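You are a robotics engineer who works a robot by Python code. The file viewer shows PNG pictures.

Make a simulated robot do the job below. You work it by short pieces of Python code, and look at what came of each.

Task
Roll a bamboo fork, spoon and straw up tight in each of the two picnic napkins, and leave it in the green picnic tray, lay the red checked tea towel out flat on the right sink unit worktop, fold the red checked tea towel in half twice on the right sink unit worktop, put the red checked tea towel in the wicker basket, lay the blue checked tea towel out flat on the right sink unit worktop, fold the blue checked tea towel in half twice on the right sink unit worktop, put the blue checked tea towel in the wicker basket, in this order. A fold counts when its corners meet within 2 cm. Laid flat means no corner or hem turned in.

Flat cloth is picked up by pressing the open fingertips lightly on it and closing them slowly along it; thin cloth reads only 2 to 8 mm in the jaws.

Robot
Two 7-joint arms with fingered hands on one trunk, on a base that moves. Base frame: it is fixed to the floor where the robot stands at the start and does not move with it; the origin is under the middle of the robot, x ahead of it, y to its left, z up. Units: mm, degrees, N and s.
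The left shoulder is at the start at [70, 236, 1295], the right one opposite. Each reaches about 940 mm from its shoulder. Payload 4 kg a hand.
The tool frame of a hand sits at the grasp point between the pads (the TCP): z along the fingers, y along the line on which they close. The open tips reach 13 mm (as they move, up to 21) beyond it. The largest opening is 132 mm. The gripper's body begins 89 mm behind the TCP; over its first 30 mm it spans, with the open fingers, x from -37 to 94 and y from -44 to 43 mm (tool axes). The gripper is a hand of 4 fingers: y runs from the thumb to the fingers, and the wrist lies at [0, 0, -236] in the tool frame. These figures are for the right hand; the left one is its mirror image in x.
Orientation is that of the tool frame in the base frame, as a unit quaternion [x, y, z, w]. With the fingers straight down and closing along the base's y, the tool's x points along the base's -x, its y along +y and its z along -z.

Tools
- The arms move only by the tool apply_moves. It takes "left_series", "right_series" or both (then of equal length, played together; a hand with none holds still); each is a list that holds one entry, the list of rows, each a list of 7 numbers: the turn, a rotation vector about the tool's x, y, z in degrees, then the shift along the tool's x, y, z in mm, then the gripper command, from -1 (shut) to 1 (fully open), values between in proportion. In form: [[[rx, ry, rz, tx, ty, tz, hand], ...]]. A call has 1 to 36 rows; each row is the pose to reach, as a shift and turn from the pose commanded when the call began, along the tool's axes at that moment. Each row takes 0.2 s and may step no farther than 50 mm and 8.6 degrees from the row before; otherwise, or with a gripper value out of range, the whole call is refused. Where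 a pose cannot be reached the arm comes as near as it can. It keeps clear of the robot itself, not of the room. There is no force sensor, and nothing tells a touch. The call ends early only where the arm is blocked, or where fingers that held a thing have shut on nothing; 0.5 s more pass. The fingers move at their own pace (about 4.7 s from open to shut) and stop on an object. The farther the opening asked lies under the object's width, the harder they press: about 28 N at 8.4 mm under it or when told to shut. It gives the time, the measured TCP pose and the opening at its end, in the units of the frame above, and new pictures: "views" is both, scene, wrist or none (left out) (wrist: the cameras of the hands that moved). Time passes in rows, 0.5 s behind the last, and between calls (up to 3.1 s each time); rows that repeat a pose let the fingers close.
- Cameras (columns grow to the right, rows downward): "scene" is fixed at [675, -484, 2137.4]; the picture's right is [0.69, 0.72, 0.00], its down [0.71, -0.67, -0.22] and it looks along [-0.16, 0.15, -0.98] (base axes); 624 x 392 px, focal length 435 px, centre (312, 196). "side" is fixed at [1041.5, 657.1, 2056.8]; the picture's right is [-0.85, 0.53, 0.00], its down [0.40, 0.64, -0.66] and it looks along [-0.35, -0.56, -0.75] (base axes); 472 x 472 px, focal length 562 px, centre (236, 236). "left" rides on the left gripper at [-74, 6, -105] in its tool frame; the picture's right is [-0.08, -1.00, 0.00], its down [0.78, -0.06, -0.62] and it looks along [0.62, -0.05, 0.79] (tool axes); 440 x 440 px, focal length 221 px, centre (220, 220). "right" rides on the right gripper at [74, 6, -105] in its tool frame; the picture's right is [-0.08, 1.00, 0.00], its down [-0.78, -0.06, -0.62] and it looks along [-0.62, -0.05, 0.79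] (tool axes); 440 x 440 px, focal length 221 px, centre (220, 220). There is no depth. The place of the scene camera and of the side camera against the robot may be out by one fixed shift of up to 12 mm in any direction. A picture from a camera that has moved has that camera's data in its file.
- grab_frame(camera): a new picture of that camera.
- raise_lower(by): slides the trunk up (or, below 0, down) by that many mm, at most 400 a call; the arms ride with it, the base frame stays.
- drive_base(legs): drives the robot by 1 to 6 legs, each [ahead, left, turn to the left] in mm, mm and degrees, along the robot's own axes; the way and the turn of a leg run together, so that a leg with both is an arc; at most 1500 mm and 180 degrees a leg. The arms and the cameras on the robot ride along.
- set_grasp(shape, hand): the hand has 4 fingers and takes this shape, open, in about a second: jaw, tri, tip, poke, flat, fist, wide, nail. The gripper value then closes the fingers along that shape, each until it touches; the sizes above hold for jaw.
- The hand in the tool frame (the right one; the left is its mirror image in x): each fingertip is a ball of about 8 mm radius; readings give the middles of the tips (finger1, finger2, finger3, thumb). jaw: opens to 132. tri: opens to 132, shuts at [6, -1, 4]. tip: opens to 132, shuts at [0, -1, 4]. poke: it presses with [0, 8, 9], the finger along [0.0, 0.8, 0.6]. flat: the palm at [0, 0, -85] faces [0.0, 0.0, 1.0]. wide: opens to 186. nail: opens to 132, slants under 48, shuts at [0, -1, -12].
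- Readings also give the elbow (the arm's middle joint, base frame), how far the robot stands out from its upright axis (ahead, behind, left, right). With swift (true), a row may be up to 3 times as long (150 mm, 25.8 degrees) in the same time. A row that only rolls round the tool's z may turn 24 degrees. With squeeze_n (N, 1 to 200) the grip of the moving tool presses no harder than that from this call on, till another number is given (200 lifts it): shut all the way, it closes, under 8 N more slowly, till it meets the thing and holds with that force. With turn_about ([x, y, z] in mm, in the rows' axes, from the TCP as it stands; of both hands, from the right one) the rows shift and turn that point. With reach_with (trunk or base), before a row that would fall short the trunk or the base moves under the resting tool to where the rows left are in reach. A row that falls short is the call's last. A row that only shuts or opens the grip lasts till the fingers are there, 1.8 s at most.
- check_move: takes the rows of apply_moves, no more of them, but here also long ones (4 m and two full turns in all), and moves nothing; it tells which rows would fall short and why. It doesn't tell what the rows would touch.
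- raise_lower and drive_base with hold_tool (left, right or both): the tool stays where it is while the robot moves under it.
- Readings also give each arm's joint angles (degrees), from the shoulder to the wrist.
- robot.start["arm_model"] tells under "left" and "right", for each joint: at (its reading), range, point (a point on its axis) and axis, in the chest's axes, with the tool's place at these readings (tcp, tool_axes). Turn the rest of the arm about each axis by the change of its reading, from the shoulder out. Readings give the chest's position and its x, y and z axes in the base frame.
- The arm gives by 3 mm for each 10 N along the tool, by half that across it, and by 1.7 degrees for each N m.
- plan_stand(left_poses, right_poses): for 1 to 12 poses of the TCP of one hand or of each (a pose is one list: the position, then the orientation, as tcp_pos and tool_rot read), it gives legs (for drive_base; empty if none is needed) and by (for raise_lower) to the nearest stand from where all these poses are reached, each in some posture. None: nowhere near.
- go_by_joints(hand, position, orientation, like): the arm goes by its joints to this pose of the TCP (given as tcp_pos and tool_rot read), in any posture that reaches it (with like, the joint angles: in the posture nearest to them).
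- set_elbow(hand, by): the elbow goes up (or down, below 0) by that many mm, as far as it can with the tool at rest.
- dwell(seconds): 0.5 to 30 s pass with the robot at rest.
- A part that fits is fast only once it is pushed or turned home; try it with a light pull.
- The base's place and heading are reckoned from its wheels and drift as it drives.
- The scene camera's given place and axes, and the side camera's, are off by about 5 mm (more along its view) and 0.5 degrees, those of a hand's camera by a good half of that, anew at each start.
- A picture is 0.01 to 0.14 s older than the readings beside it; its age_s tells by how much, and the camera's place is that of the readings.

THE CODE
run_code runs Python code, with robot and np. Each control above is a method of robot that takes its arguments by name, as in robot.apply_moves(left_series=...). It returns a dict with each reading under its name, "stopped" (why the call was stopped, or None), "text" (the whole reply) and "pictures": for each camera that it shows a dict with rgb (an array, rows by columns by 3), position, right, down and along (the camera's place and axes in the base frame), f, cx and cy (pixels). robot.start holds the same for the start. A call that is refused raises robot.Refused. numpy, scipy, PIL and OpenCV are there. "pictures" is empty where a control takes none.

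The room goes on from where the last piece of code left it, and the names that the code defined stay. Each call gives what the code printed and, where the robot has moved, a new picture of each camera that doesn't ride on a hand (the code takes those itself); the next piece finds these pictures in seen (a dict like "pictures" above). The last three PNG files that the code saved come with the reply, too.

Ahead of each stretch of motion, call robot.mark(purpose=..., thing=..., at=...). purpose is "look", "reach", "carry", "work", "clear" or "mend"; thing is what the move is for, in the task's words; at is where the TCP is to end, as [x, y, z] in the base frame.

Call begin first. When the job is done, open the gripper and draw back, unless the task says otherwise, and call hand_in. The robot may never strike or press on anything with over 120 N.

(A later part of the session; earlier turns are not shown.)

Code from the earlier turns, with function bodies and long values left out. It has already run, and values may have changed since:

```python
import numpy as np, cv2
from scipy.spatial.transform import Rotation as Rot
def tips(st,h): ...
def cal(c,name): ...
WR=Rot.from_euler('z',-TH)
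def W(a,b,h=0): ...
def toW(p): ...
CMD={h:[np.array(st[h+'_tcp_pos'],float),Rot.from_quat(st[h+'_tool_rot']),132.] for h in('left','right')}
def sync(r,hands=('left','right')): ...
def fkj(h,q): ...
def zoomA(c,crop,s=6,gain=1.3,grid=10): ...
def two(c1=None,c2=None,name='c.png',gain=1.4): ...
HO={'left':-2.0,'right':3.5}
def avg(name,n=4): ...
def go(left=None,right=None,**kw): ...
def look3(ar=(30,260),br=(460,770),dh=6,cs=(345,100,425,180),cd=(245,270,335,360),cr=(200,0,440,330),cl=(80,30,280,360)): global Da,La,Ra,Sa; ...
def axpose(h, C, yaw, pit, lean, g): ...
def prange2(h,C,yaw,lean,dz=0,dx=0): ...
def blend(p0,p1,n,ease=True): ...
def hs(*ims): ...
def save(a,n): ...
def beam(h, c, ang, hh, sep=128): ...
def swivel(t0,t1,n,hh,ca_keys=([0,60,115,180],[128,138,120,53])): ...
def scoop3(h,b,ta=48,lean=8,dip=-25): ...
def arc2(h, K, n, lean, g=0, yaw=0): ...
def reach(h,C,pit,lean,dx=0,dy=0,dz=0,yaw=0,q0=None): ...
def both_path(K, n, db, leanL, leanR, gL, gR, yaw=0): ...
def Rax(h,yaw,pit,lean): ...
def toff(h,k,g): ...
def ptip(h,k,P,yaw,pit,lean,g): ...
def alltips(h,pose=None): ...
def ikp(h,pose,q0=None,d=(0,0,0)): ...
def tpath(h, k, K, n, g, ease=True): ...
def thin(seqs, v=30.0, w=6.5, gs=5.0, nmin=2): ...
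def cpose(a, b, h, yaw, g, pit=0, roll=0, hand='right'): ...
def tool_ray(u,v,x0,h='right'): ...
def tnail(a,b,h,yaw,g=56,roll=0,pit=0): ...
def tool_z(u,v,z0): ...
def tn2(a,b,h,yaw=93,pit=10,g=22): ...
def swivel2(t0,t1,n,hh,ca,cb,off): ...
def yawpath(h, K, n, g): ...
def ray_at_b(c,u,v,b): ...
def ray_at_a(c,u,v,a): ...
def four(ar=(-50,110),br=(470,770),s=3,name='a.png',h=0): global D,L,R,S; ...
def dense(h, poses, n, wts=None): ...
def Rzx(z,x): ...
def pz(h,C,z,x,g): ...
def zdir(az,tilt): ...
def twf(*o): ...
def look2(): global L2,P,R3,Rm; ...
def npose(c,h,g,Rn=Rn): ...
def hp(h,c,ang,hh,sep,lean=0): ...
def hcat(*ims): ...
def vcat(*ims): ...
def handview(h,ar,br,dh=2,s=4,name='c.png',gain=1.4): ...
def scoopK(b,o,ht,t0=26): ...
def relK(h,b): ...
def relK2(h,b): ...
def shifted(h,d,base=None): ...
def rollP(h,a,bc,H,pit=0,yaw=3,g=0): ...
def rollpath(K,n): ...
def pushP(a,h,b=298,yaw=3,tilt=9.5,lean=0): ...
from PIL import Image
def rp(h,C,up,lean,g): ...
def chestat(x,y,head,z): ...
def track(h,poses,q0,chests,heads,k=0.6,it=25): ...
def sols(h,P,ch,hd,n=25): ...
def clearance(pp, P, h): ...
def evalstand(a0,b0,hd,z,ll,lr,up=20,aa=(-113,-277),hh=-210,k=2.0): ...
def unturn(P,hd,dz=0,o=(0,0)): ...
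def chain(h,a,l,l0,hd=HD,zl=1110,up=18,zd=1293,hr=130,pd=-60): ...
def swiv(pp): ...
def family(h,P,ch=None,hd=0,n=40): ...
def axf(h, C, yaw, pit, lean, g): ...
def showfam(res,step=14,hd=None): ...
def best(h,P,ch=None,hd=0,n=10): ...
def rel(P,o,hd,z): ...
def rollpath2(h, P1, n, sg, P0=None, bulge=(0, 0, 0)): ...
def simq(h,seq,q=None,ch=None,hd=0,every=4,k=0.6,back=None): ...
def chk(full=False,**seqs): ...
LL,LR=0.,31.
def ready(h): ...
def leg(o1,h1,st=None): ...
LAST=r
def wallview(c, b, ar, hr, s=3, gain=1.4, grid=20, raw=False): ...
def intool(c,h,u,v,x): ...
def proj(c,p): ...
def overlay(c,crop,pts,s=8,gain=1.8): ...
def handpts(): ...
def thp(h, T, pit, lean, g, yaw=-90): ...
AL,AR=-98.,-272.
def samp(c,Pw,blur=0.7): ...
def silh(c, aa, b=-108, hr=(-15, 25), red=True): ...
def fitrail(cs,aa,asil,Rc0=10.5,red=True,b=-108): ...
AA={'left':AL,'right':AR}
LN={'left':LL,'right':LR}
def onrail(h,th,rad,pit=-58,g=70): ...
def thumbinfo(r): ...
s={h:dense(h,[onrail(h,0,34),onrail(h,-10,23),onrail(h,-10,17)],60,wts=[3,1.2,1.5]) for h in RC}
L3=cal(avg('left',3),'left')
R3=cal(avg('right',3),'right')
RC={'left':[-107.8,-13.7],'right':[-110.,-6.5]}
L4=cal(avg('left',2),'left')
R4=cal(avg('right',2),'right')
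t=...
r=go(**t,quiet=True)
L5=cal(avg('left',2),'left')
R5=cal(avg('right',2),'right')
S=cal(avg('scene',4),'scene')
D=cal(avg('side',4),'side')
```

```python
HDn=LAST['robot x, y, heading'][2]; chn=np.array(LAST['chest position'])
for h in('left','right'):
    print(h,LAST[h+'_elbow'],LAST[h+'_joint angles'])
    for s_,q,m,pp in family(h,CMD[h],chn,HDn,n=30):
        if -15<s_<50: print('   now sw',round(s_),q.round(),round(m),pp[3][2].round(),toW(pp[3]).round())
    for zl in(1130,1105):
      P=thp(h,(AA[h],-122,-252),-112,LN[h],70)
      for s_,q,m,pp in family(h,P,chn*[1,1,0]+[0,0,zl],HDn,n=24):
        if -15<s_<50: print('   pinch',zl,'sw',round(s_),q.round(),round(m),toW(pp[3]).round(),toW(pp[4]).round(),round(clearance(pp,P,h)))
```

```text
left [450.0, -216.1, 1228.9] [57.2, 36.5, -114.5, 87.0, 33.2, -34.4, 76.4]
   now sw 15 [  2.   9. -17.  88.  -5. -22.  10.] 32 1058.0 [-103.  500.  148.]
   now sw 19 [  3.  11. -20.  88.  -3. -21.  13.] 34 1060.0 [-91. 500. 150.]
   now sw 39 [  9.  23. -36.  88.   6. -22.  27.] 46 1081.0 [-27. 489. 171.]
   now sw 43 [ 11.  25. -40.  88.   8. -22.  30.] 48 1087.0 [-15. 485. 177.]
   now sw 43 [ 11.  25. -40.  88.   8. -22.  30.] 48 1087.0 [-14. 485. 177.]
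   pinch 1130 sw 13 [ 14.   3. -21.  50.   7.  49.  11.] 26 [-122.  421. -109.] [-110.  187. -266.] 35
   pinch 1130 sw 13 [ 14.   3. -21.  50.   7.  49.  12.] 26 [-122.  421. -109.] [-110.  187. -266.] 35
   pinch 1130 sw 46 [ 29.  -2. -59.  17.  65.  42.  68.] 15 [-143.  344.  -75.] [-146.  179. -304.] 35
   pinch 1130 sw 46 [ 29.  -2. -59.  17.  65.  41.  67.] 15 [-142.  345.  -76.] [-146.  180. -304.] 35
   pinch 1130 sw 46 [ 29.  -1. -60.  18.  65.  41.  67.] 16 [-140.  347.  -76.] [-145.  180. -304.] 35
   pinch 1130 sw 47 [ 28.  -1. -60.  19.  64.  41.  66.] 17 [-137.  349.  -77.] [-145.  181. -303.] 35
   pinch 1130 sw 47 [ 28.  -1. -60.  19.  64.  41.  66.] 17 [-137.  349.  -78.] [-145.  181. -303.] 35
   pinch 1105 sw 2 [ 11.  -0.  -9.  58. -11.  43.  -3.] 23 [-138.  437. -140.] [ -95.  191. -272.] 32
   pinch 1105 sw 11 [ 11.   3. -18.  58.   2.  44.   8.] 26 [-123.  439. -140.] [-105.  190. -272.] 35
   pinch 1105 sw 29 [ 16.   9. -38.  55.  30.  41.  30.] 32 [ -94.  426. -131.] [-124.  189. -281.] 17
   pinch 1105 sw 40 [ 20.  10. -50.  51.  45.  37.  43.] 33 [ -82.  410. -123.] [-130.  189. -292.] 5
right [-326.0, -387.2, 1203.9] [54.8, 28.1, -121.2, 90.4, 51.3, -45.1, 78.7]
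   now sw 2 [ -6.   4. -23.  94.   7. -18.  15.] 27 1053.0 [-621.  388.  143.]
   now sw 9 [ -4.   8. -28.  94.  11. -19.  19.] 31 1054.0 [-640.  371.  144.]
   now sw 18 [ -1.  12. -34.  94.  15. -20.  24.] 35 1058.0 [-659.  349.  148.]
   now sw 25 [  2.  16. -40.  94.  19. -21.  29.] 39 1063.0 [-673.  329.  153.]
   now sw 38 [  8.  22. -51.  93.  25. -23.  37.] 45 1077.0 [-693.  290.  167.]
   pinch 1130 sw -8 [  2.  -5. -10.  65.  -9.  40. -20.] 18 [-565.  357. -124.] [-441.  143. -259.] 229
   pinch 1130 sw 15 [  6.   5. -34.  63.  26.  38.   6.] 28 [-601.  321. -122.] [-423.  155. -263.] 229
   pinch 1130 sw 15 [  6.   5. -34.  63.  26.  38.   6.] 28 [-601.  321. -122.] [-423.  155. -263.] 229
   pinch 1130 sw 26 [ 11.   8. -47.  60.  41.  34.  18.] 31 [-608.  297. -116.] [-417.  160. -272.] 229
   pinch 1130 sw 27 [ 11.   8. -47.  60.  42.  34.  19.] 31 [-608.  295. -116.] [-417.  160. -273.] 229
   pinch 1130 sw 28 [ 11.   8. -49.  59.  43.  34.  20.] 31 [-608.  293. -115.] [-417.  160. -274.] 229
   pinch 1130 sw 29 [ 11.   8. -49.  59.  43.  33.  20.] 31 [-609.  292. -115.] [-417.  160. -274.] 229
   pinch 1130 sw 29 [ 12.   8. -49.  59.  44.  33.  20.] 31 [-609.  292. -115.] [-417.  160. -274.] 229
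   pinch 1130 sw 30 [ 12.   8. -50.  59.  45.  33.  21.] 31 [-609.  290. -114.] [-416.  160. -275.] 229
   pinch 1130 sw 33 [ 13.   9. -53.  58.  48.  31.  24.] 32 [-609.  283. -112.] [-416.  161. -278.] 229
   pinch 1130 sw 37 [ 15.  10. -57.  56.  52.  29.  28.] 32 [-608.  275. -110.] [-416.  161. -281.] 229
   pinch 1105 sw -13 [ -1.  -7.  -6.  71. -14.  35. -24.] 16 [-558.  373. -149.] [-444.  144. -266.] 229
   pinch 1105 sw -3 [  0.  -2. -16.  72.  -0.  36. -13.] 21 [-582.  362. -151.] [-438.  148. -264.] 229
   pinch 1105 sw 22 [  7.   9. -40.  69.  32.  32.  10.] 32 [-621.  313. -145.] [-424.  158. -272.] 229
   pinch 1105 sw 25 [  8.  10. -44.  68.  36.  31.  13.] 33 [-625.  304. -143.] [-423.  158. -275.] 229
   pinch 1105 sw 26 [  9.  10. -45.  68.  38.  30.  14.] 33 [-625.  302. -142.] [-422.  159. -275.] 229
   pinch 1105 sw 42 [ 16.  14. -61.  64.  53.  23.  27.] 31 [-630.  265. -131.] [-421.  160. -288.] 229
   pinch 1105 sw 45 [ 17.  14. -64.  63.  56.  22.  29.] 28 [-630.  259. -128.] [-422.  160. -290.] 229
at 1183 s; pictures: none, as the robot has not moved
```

```python
robot.mark(purpose='reach',thing='red checked tea towel',at=[float(x) for x in W(-185,-100,-215).round()])
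def sws(r):
    for h in('left','right'):
        q=np.array(r[h+'_joint angles']); p,Rm,P_,J=fkj(h,q); print(h,'sw',round(swiv(P_)*(1 if h=='left' else -1)),q.round(),'elbow',toW(r[h+'_elbow']).round(),'tcp',toW(r[h+'_tcp_pos']).round(1))
r=robot.set_elbow(hand='left',by=-172); LAST=r; print(r['stopped'],r['text'].splitlines()[-1][:200])
r=robot.set_elbow(hand='right',by=-146); LAST=r; sws(r); print(r['time'])
```

```text
None chest axes: [[0.2038, -0.979, -0.0027], [0.979, 0.2038, 0.0006], [-0.0001, -0.0028, 1.0]]
left sw 18 [  3.  11. -19.  89.  -4. -22.  12.] elbow [-95. 503. 150.] tcp [-98.1 -71.8   6.9]
right sw 26 [  3.  17. -41.  94.  20. -21.  29.] elbow [-677.  327.  153.] tcp [-275.1  -73.1   13.5]
1187.5
at 1188 s; pictures: scene, side
```

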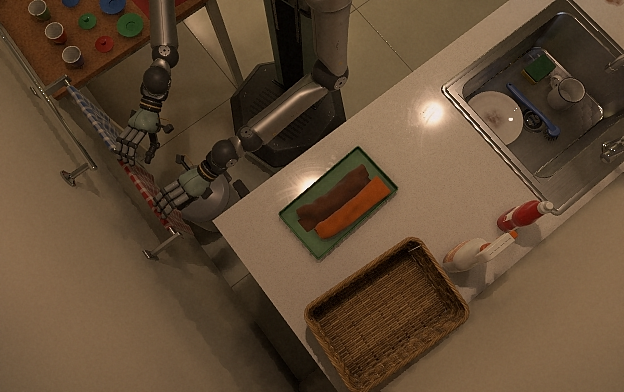

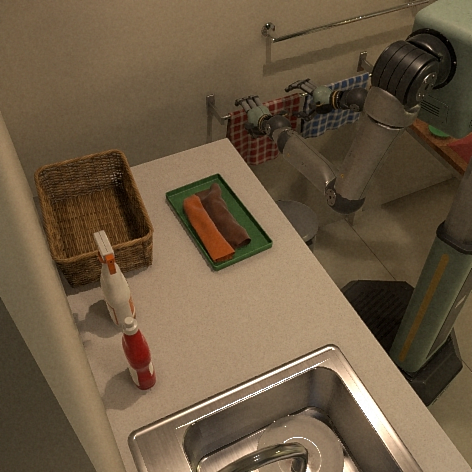

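```python
s={h:dense(h,[thp(h,(AA[h],-55,hh),pt,LN[h],70)],80) for h,hh,pt in(('left',12,-110),('right',20,-114))}
r=go(**thin(s,v=25,w=7.5),quiet=True); sws(r)
L6=cal(avg('left',2),'left'); R6=cal(avg('right',2),'right')
if toW(r['left_elbow'])[0]<-98:
    r=robot.raise_lower(by=-272); LAST=r; sync(r); sws(r); print(r['stopped'],r['chest position'])
L7=cal(avg('left',3),'left'); R7=cal(avg('right',3),'right')
print([toW(tips(r,h))[3].round(1) for h in('left','right')],toW(L7['position']).round(),toW(R7['position']).round())
Image.fromarray(hcat(wallview(L7,-102,(-360,-40),(-300,-80),3),wallview(R7,-102,(-360,-40),(-300,-80),3))).save('a.png')
two(R7,L7)
```

```text
left sw 14 [  2.   7. -18.  67.   4.  44.   9.] elbow [-122.  502.  145.] tcp [-97.6 -37.3  53.4]
right sw 19 [  3.   9. -49.  69.  43.  36.  12.] elbow [-631.  341.  145.] tcp [-274.6  -34.2   59.4]
left sw 14 [  2.   7. -18.  67.   4.  44.   9.] elbow [-122.  502. -126.] tcp [ -97.8  -36.4 -217.9]
right sw 20 [  3.   9. -50.  69.  44.  36.  13.] elbow [-631.  339. -126.] tcp [-274.7  -33.6 -212.4]
None [-22.8, 1.5, 1129.1]
[array([ -98. ,  -55.6, -259.1]), array([-273.5,  -54.2, -252.4])] [-172.   70. -252.] [-265.   89. -256.]
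at 1194 s; pictures: scene, side, a.png, c.png
```

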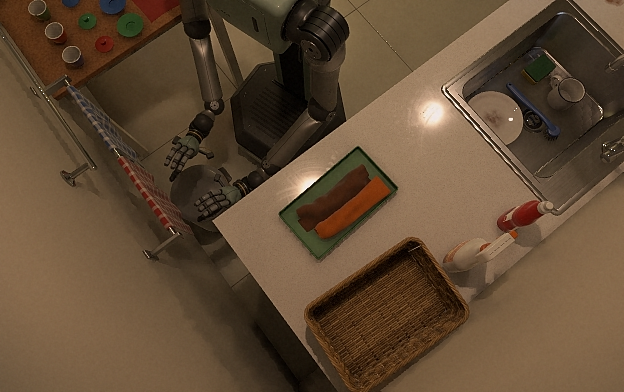

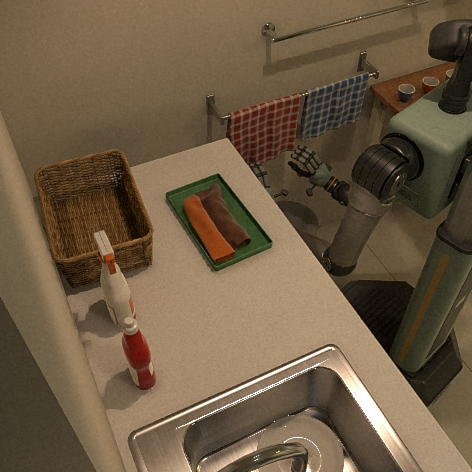

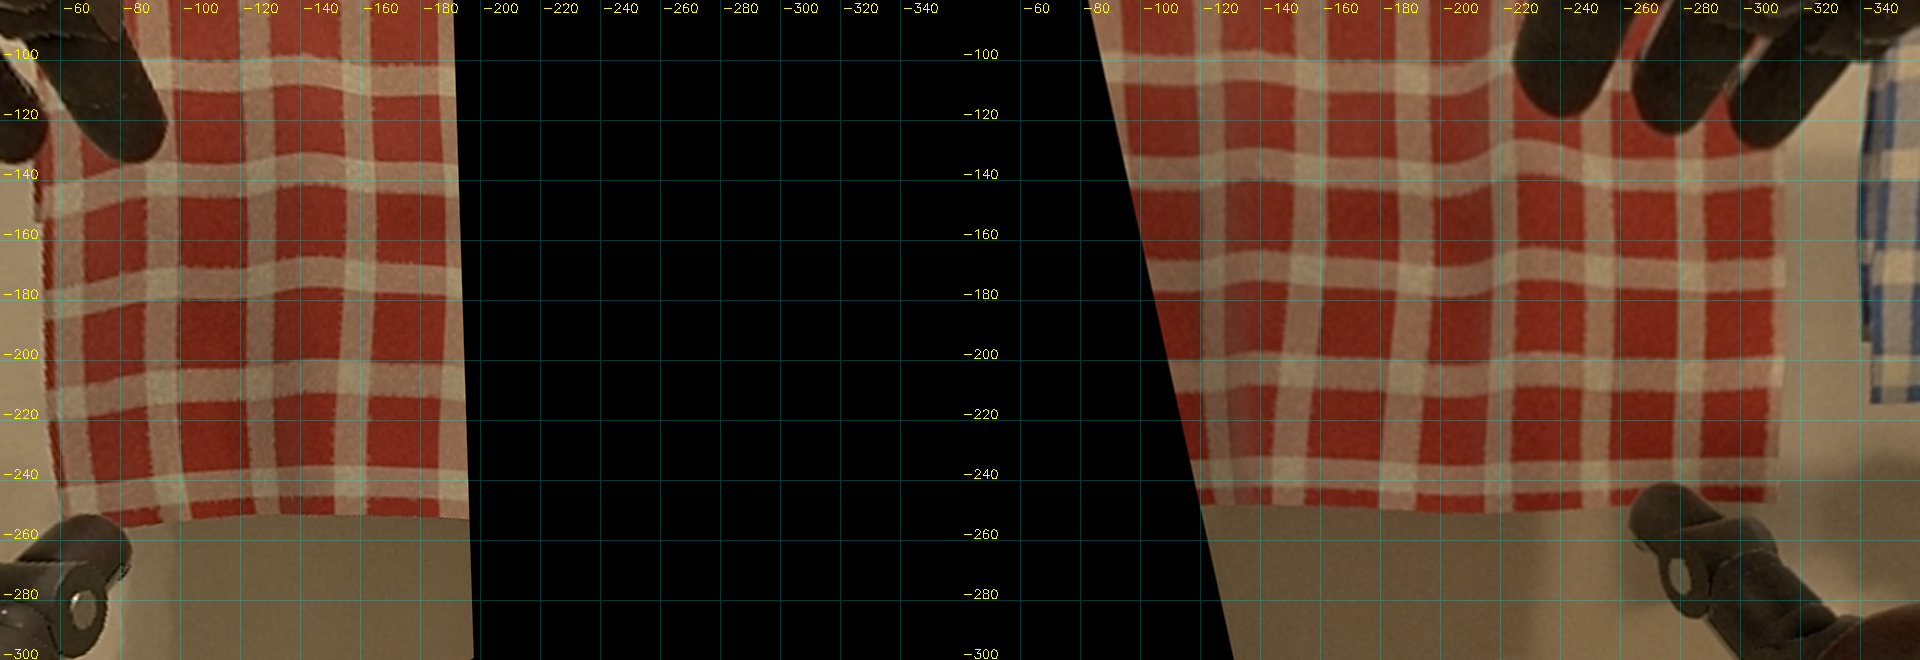

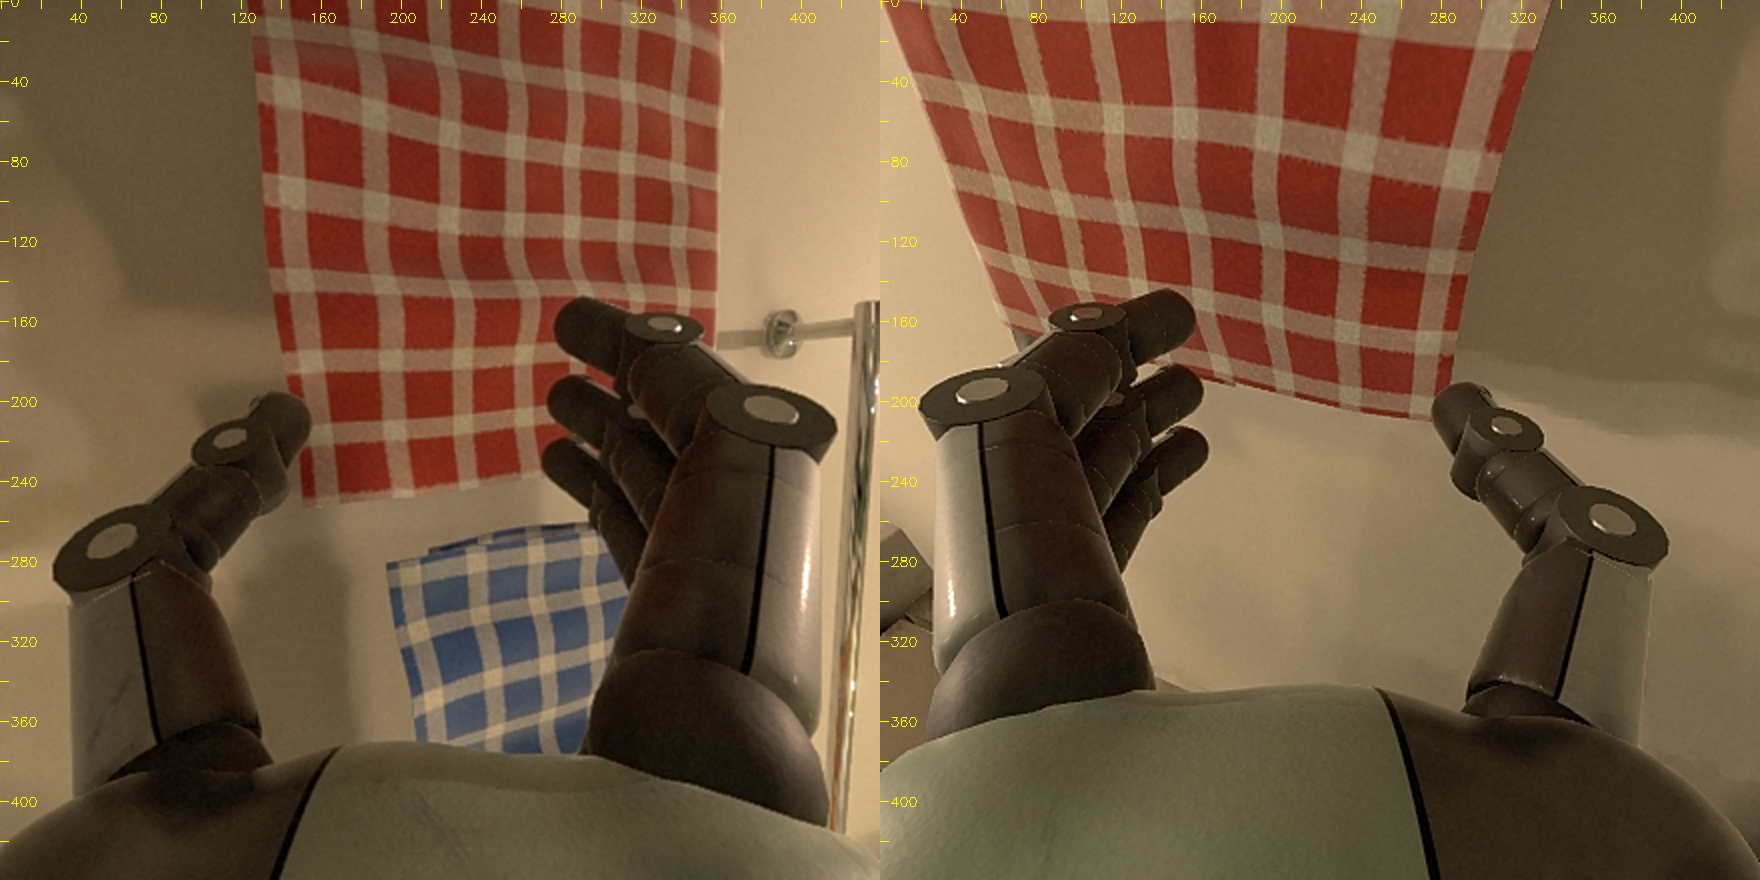

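```python
for nm,c,happ,ht in(('L',L5,-268,-253),('R',R5,-224,-249)):
    o=toW(c['position']); sl=(o[2]-happ)/(o[1]+102); print(nm,o.round(),'hem b',-102+(ht-happ)/sl)
HEM={'left':(-98,-96,-253.5),'right':(-272,-115,-249)}; PT={'left':-112,'right':-118}; G0={'left':70,'right':82}
def hemp(h,db,dh,g): a,b,hh=HEM[h]; return thp(h,(a,b+db,hh+dh),PT[h],LN[h],g)
s={h:dense(h,[hemp(h,14,-14,G0[h]),hemp(h,-8,-14.5,G0[h]),hemp(h,-20,-11,G0[h]),hemp(h,-23,0,G0[h]-3),hemp(h,-22,10,G0[h]-9)],100,wts=[2,1.5,1.2,1.2,1.2]) for h in HEM}
t={h:s[h][8::9][:-1]+[s[h][-1]] for h in s}; print(len(t['left']))
r=go(**t,quiet=True); sws(r)
L8=cal(avg('left',2),'left'); R8=cal(avg('right',2),'right'); two(R8,L8)
```

```text
L [-172.   28.   56.] hem b -95.9941452259575
R [-265.   42.   75.] hem b -114.06511316021407
11
left sw 11 [ 13.   3. -18.  53.   3.  48.   8.] elbow [-125.  431. -113.] tcp [ -97.8  -98.7 -208.5]
right sw 25 [ 13.   5. -44.  54.  40.  43.  16.] elbow [-592.  289. -115.] tcp [-274.3 -111.8 -199.1]
at 1197 s; pictures: scene, side, c.png
```

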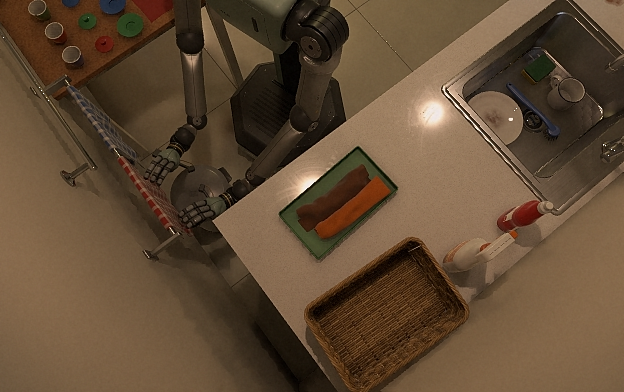

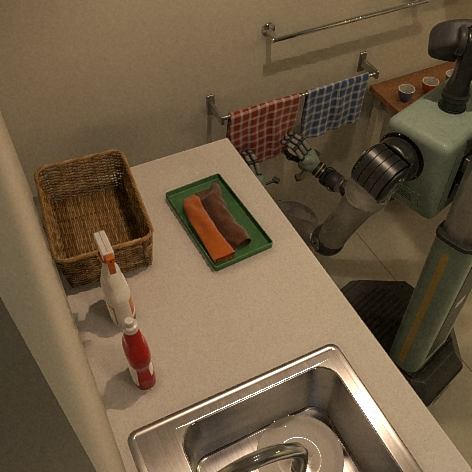

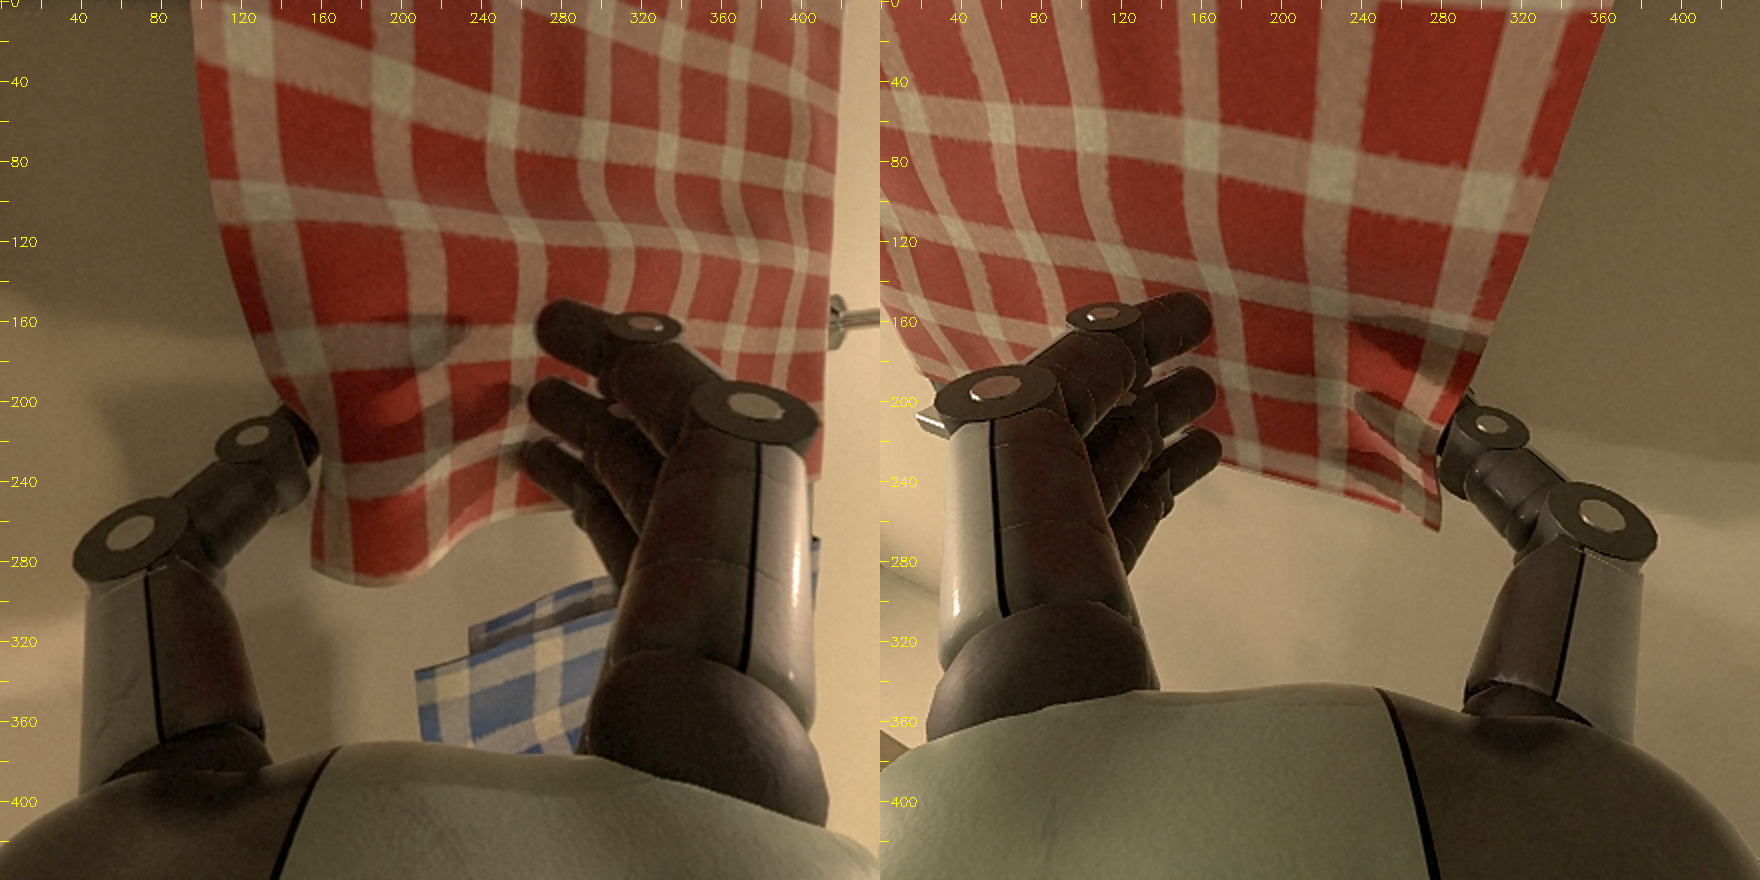

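```python
def closerows(h,n=13):
    g0=CMD[h][2]; out=[]
    for t_ in np.linspace(0,1,n+1)[1:]:
        g=g0*(1-t_); out.append(hemp(h,-22+15*t_**1.5,10+10*(1-(1-t_)**1.6),g))
    return out+[out[-1]]*3
r=go(left=closerows('left'),right=closerows('right'),squeeze_n=12)
L9=cal(avg('left',2),'left'); R9=cal(avg('right',2),'right'); two(R9,L9)
```

```text
left W [ -97.5  -96.1 -226.4] err [ 0.5 -0.6 -0.7] rot err [ 0.1 -0.1  0.2] gap 2.0 jaw
   tips [[-22.8, 4.1, 3.1], [0.2, 11.2, 6.1], [22.4, 4.3, 2.6], [0.2, -6.9, 1.3]] tip h [-221.5 -213.7 -221.4 -232.3]
   q [14.4, 2.0, -18.1, 47.1, 3.0, 51.8, 8.2] elbow [246.8, -129.1, 799.9]
right W [-274.1 -114.  -221.8] err [ 0.   0.2 -0. ] rot err [-0.2 -0.1  0.3] gap 3.5 jaw
   tips [[22.6, 5.3, 3.0], [0.6, 11.0, 4.4], [-22.3, 5.2, 3.4], [0.2, -5.3, 0.9]] tip h [-221.3 -210.4 -210.5 -226.2]
   q [14.7, 1.3, -40.2, 45.2, 39.3, 49.1, 17.4] elbow [-205.0, -219.0, 799.2]
t 1201.0 chest [-22.7, 0.7, 1128.8] stopped None
at 1201 s; pictures: scene, side, c.png
```

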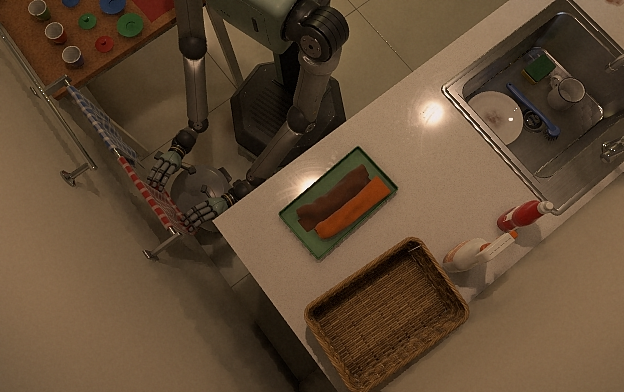

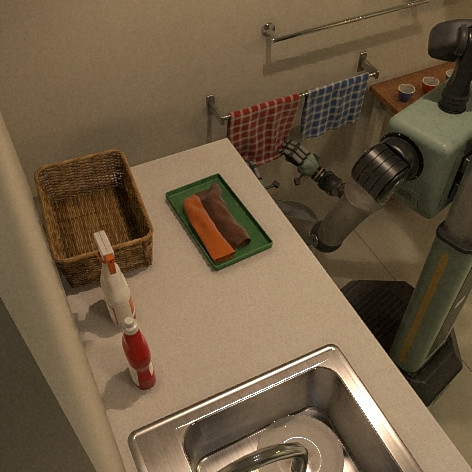

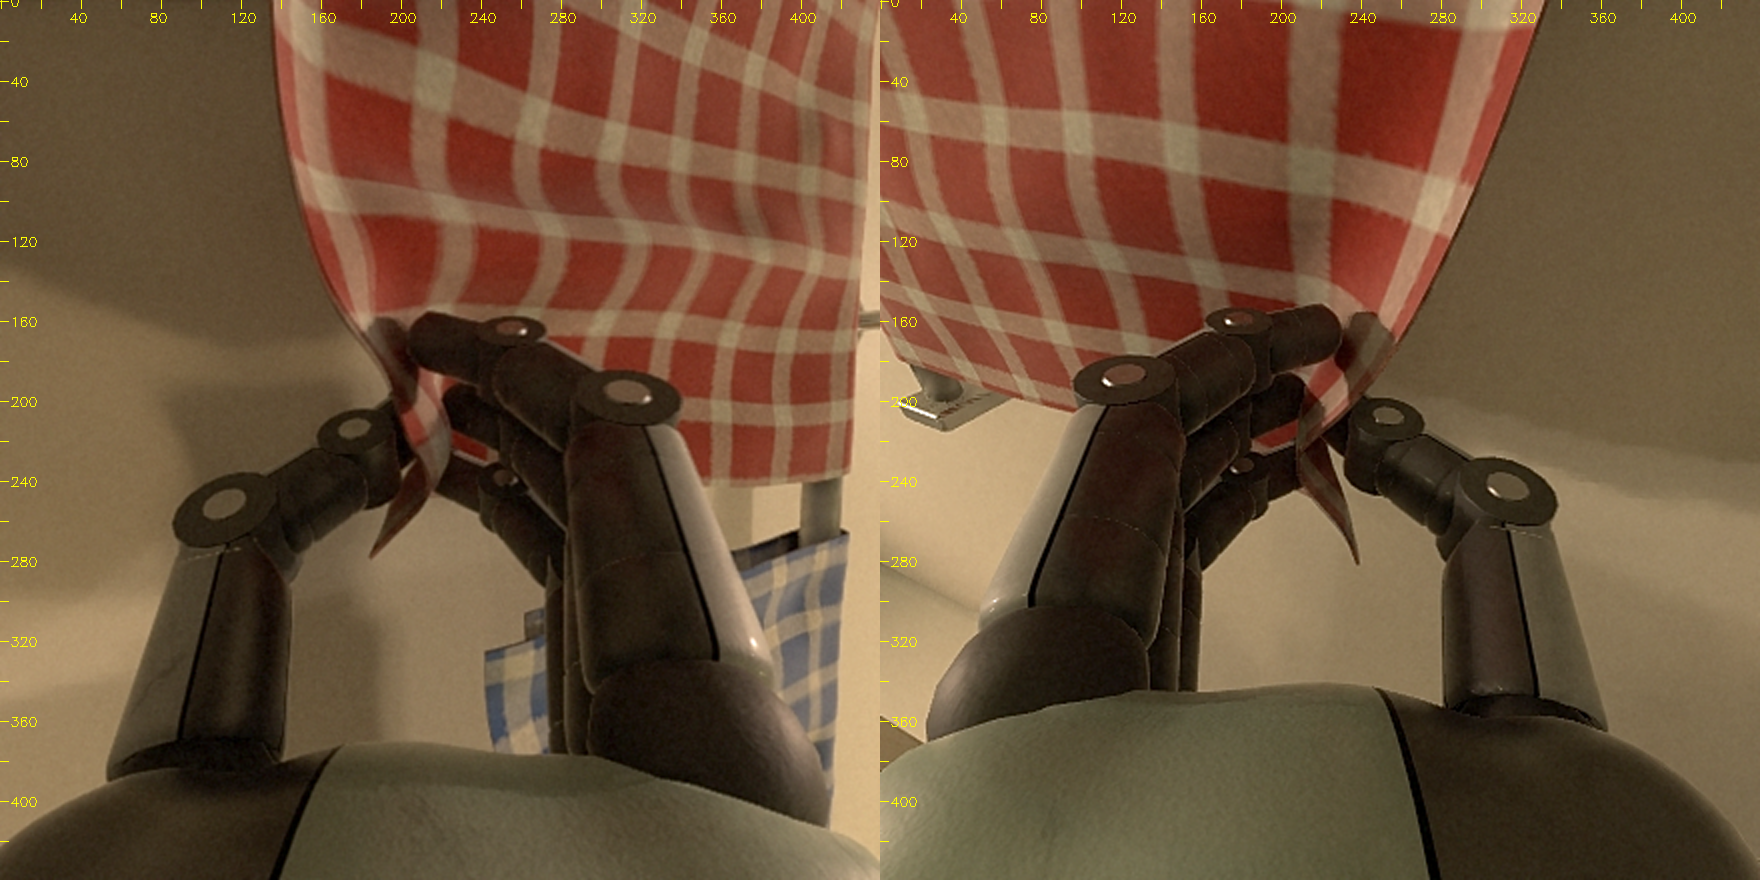

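```python
robot.mark(purpose='carry',thing='red checked tea towel',at=[float(x) for x in W(22,630,18).round()])
def pin(h,C,pit,lean,yaw=-90,g=0):
    # thumb-under pose by the pinch centre, without the height offset
    return axf(h,(C[0],C[1],C[2]-HO[h]),yaw,pit,lean,g)
s={h:dense(h,[pin(h,(a,b,hh),pt,LN[h])],60) for h,a,b,hh,pt in(('left',-98,-30,-212,-103),('right',-276,-30,-206,-105))}
r=go(**thin(s,v=18,w=4),quiet=True); sws(r); print(r['left_finger_gap'],r['right_finger_gap'])
if toW(r['left_elbow'])[0]<-98:
    r=robot.raise_lower(by=272); LAST=r; sync(r); sws(r); print(r['stopped'],r['chest position'])
two()
```

```text
STOPPED/SHORT: stopped in row 5 (right hand): the arm was blocked; the commanded pose is now the measured one | stopped in row 5 (right hand): the arm was blocked; the commanded pose is now the measured one
left sw 14 [  0.   8. -18.  72.   3.  36.   8.] elbow [-120.  511. -127.] tcp [ -97.1  -43.5 -215.7]
right sw 23 [  4.  11. -50.  73.  42.  28.  14.] elbow [-643.  333. -124.] tcp [-275.   -49.5 -209.5]
0.0 0.0
left sw 15 [  0.   8. -18.  72.   3.  36.   9.] elbow [-119.  511.  146.] tcp [-97.7 -43.8  55.2]
right sw 22 [  4.  11. -49.  73.  42.  28.  14.] elbow [-642.  333.  148.] tcp [-275.1  -50.1   62. ]
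None [-22.4, 0.7, 1400.7]
at 1207 s; pictures: scene, side, c.png
```

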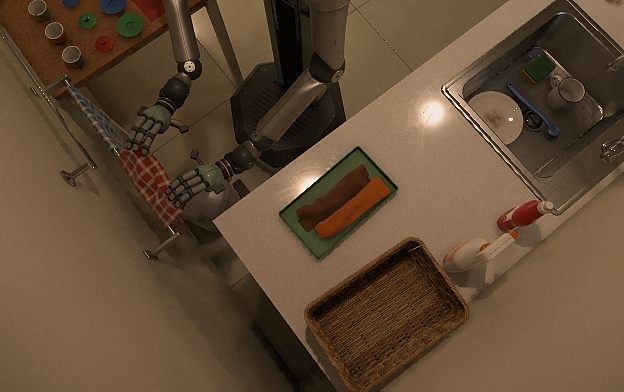

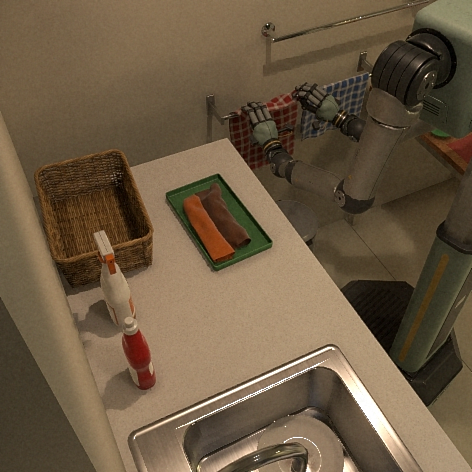

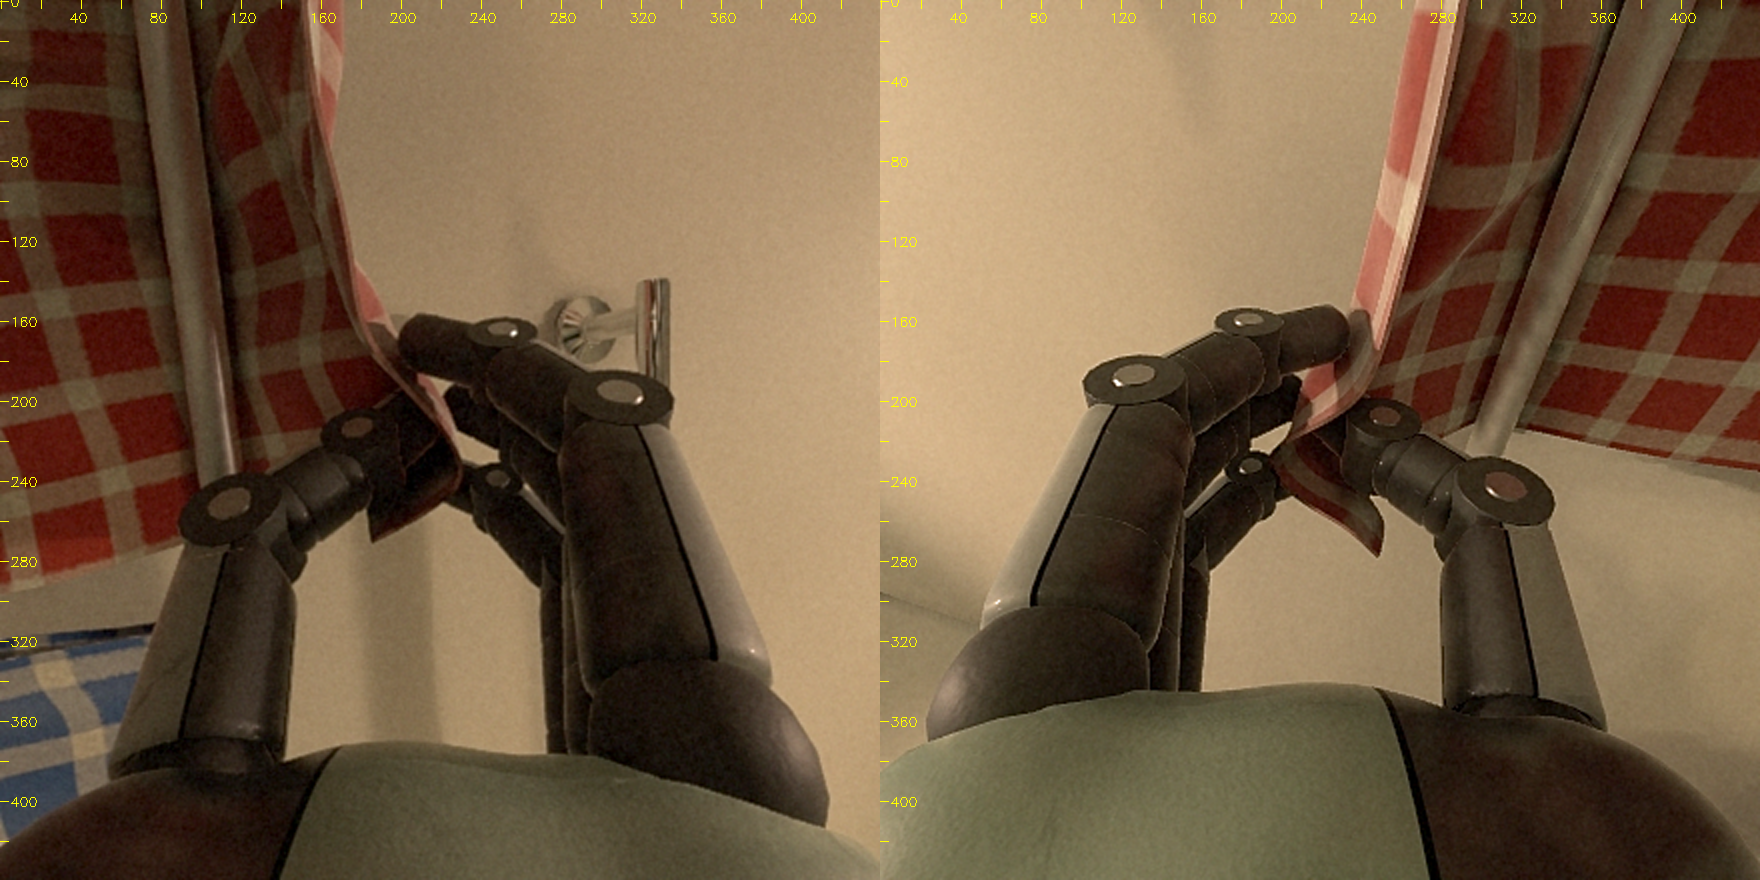

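```python
S0=robot.start['pictures']['scene']; S=avg('scene',4); D=avg('side',4)
Image.fromarray(hcat(zoomA(S0,(0,0,190,110),5,1.8),zoomA(S,(0,0,190,110),5,1.8))).save('a.png')
print(LAST['left_fingertips'],LAST['right_fingertips'],LAST['left_finger_gap'],LAST['right_finger_gap'])
Sc=cal(S,'scene'); Dc=cal(D,'side')
Image.fromarray(zoomA(D,(340,40,472,200),6,1.5)).save('b.png')
```

```text
[[-23.2, 1.4, 3.1], [0.2, 11.2, 6.1], [23.0, 0.3, 3.0], [0.5, -4.7, 1.3]] [[23.5, 2.0, 1.7], [0.9, 10.6, 6.1], [-22.8, 1.5, 2.5], [0.8, -4.4, 2.4]] 0.0 0.0
at 1208 s; pictures: a.png, b.png
```

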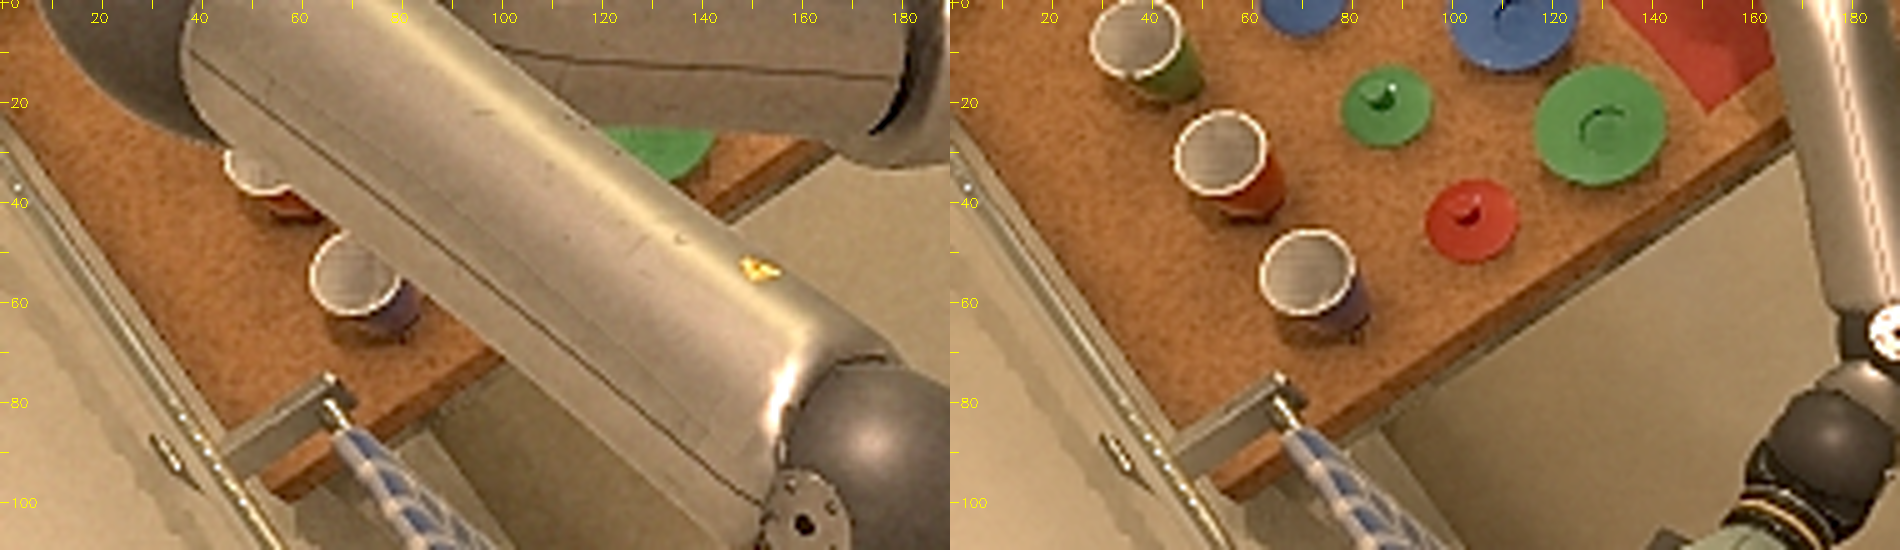

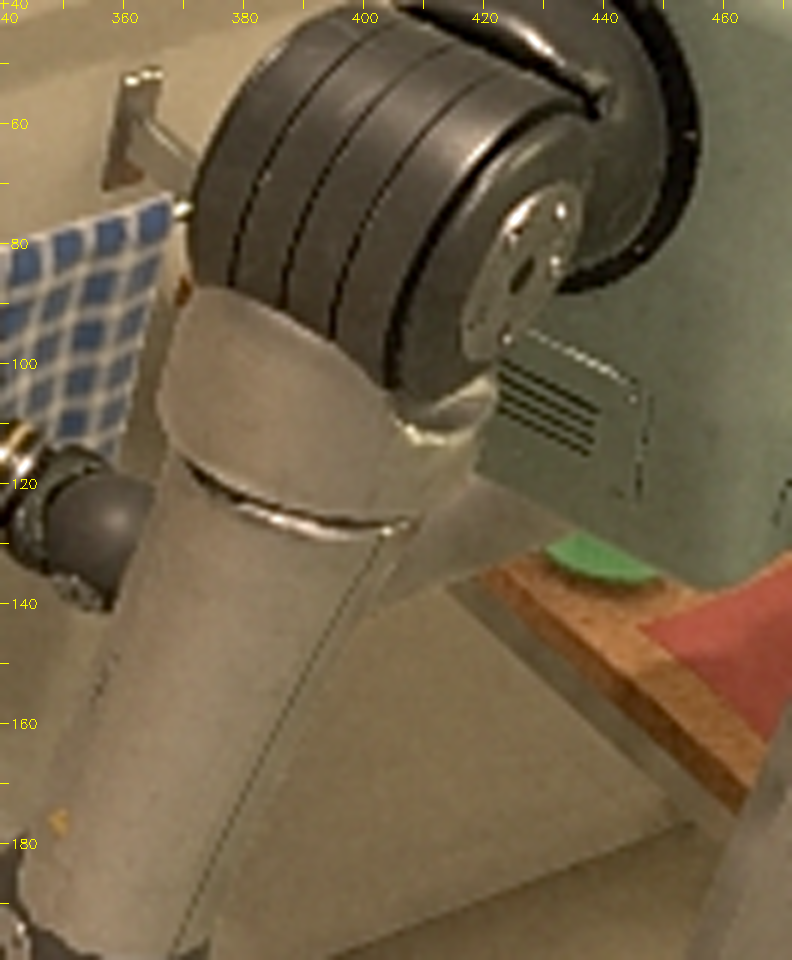

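```python
HDn=LAST['robot x, y, heading'][2]; chn=np.array(LAST['chest position']); On=np.array(LAST['robot x, y, heading'][:2])
ST2=W(-400,628)[:2]; HD2=-5.75
def fromstand(P,o=ST2,hd=HD2):
    # a pose at a later stand, as it lies to the robot now
    H=Rot.from_euler('z',LAST['robot x, y, heading'][2]-hd,degrees=True); o0=LAST['robot x, y, heading'][:2]
    return (H.apply(P[0]-[o[0],o[1],0])+[o0[0],o0[1],0],H*P[1],P[2])
LIFT={h:[pin(h,(a,-22,170+d),-97,LN[h]),pin(h,(a-1*(h=='right'),-30,330+d),-90,LN[h]),pin(h,(a-2*(h=='right'),-48,480+d),-86,LN[h])] for h,a,d in(('left',-98,0),('right',-277,6))}
LAY={h:[fromstand(axf(h,C,0,pt,15,0)) for C,pt in(((450,b,440),-80),((300,b,270),-72),((150,b,110),-62),((22,b,18),-52),((200,b,170),-45),((400,b,24),-33))] for h,b in(('left',720),('right',538))}
for h in LIFT:
    simq(h,dense(h,LIFT[h]+LAY[h],36,wts=[1]*9),ch=chn,hd=HDn,every=4)
print(chk(**{h:dense(h,LIFT[h]+LAY[h],36,wts=[1]*9) for h in LIFT}))
```

```text
left 3 0.0 m 37 [ -8.  14. -18. 100.   5.  10.  11.] sw 20 elb [-94. 572. 151.]
   left 7 0.0 m 20 [ -3.  19. -17. 124.   1. -24.  17.] sw 24 elb [-57. 550. 158.]
   left 11 0.0 m 12 [ 29.  22. -10. 132. -38. -59.  59.] sw 25 elb [ 15. 395. 222.]
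   left 15 0.0 m 37 [ 51.  14. -24.  86. -19. -45.  42.] sw 27 elb [ -7. 283. 300.]
   left 19 0.0 m 31 [ 22.  26. -32. 113.  -4. -50.  42.] sw 38 elb [ 13. 436. 204.]
   left 23 0.0 m 21 [ -4.  34. -44. 123.  22. -43.  29.] sw 43 elb [  9. 581. 190.]
   left 27 0.0 m 17 [-10.  38. -48. 127.  25. -48.  30.] sw 43 elb [ 15. 617. 202.]
   left 31 0.0 m 14 [ 25.  12. -12. 106. -70. -67.  85.] sw 17 elb [-47. 388. 194.]
   left 35 0.0 m 30 [ 50.   7. -28.  41. -36. -40.  53.] sw 28 elb [-52. 269. 288.]
   right 3 0.0 m 41 [ -2.  20. -51. 103.  40.   3.   6.] sw 23 elb [-700.  348.  157.]
   right 7 0.0 m 15 [  3.  20. -48. 129.  40. -28.  -5.] sw 23 elb [-689.  320.  159.]
   right 11 0.0 m 6 [ 26.  -9. -40. 138.  72. -63. -56.] sw 10 elb [-488.  248.  196.]
   right 15 0.0 m 17 [ 45.  -6.  -5.  86. -12. -51.  10.] sw -1 elb [-494.  143.  272.]
   right 19 0.0 m 31 [ 14.   9. -18. 113.  -7. -52.  22.] sw 14 elb [-616.  266.  165.]
   right 23 0.0 m 21 [-14.  18. -28. 123.  11. -43.  16.] sw 17 elb [-717.  411.  160.]
   right 27 0.0 m 16 [-21.  24. -33. 128.  16. -48.  18.] sw 17 elb [-756.  438.  178.]
   right 31 0.0 m 14 [ 16.  -9.   3. 108. -52. -79.  45.] sw -10 elb [-523.  281.  171.]
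   right 35 0.0 m 25 [ 46.   2. -17.  44. -31. -47.  40.] sw 15 elb [-532.  128.  273.]
right hand would fall short: row 14 (row 14: the arm would meet the robot's body; short by 28.0 mm and 1.0 degrees; another posture of the arm reaches the last pose; with reach_with the robo
at 1208 s; pictures: scene, side
```

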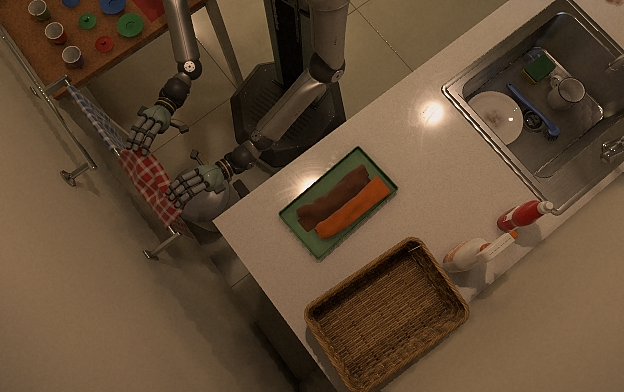

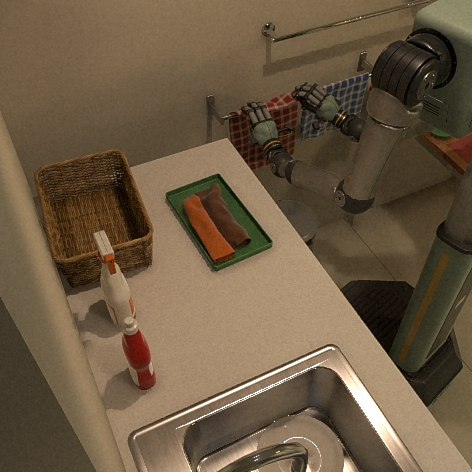

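```python
def mkLIFT(pt,bb,top): return {h:[pin(h,(a,-22,170+d),-102,LN[h]),pin(h,(a-1*(h=='right'),-30,330+d),(pt-102)/2,LN[h]),pin(h,(a-2*(h=='right'),bb,top+d),pt,LN[h])] for h,a,d in(('left',-98,0),('right',-277,6))}
for pt,bb,top in((-100,-48,480),(-100,-60,470),(-108,-55,475)):
  for p2 in(-80,-92):
    LIFT=mkLIFT(pt,bb,top)
    LAY={h:[fromstand(axf(h,C,0,p_,15,0)) for C,p_ in(((450,b,440),p2),((300,b,270),-76),((150,b,110),-62),((22,b,18),-52),((200,b,170),-45),((400,b,24),-33))] for h,b in(('left',720),('right',538))}
    print(pt,bb,top,p2,chk(**{h:dense(h,LIFT[h]+LAY[h],36,wts=[1]*9) for h in LIFT}))
```

```text
-100 -48 480 -80 OK
-100 -48 480 -92 OK
-100 -60 470 -80 OK
-100 -60 470 -92 OK
-108 -55 475 -80 OK
-108 -55 475 -92 OK
at 1208 s; pictures: scene, side
```

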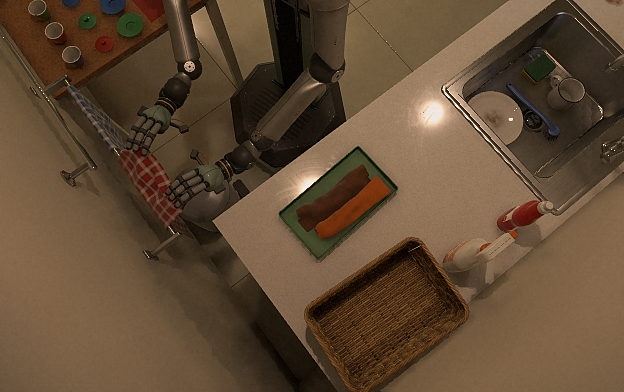

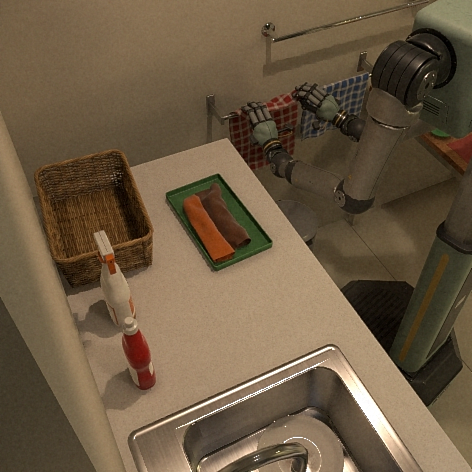

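```python
LIFT=mkLIFT(-100,-50,485)
s={h:dense(h,LIFT[h],120) for h in LIFT}
r=go(**thin(s,v=22,w=4)); sws(r)
S=cal(avg('scene',3),'scene'); D=cal(avg('side',3),'side')
two()
Image.fromarray(hcat(zoomA(D,(180,0,400,200),4,1.5),zoomA(S,(20,60,240,260),4,1.8))).save('a.png')
```

```text
left W [-98.6 -46.2 485.1] err [-0.6 -0.8 -0.1] rot err [0.2 0.1 0. ] gap 0.0 jaw
   tips [[-23.2, 1.4, 3.1], [0.2, 11.2, 6.1], [23.0, 0.3, 3.0], [0.5, -4.7, 1.3]] tip h [487.  497.2 485.9 480.7]
   q [18.3, 14.7, -11.8, 131.3, -9.6, -43.9, 25.8] elbow [329.2, -133.1, 1091.0]
right W [-282.   -46.2  491.8] err [-0.7 -0.2  0.5] rot err [ 0.1 -0.1  0.2] gap 0.0 jaw
   tips [[23.5, 2.0, 1.7], [0.9, 10.6, 6.1], [-22.8, 1.5, 2.5], [0.8, -4.4, 2.4]] tip h [492.  503.1 495.6 487.7]
   q [22.9, 8.1, -41.5, 137.3, 43.3, -51.8, -22.6] elbow [-236.0, -272.1, 1091.0]
t 1213.4 chest [-22.1, 0.3, 1401.1] stopped None
left sw 18 [ 18.  15. -12. 131. -10. -44.  26.] elbow [-45. 425. 181.] tcp [-98.6 -46.2 485.1]
right sw 22 [ 23.   8. -42. 137.  43. -52. -23.] elbow [-593.  230.  181.] tcp [-282.   -46.2  491.8]
at 1214 s; pictures: scene, side, c.png, a.png
```

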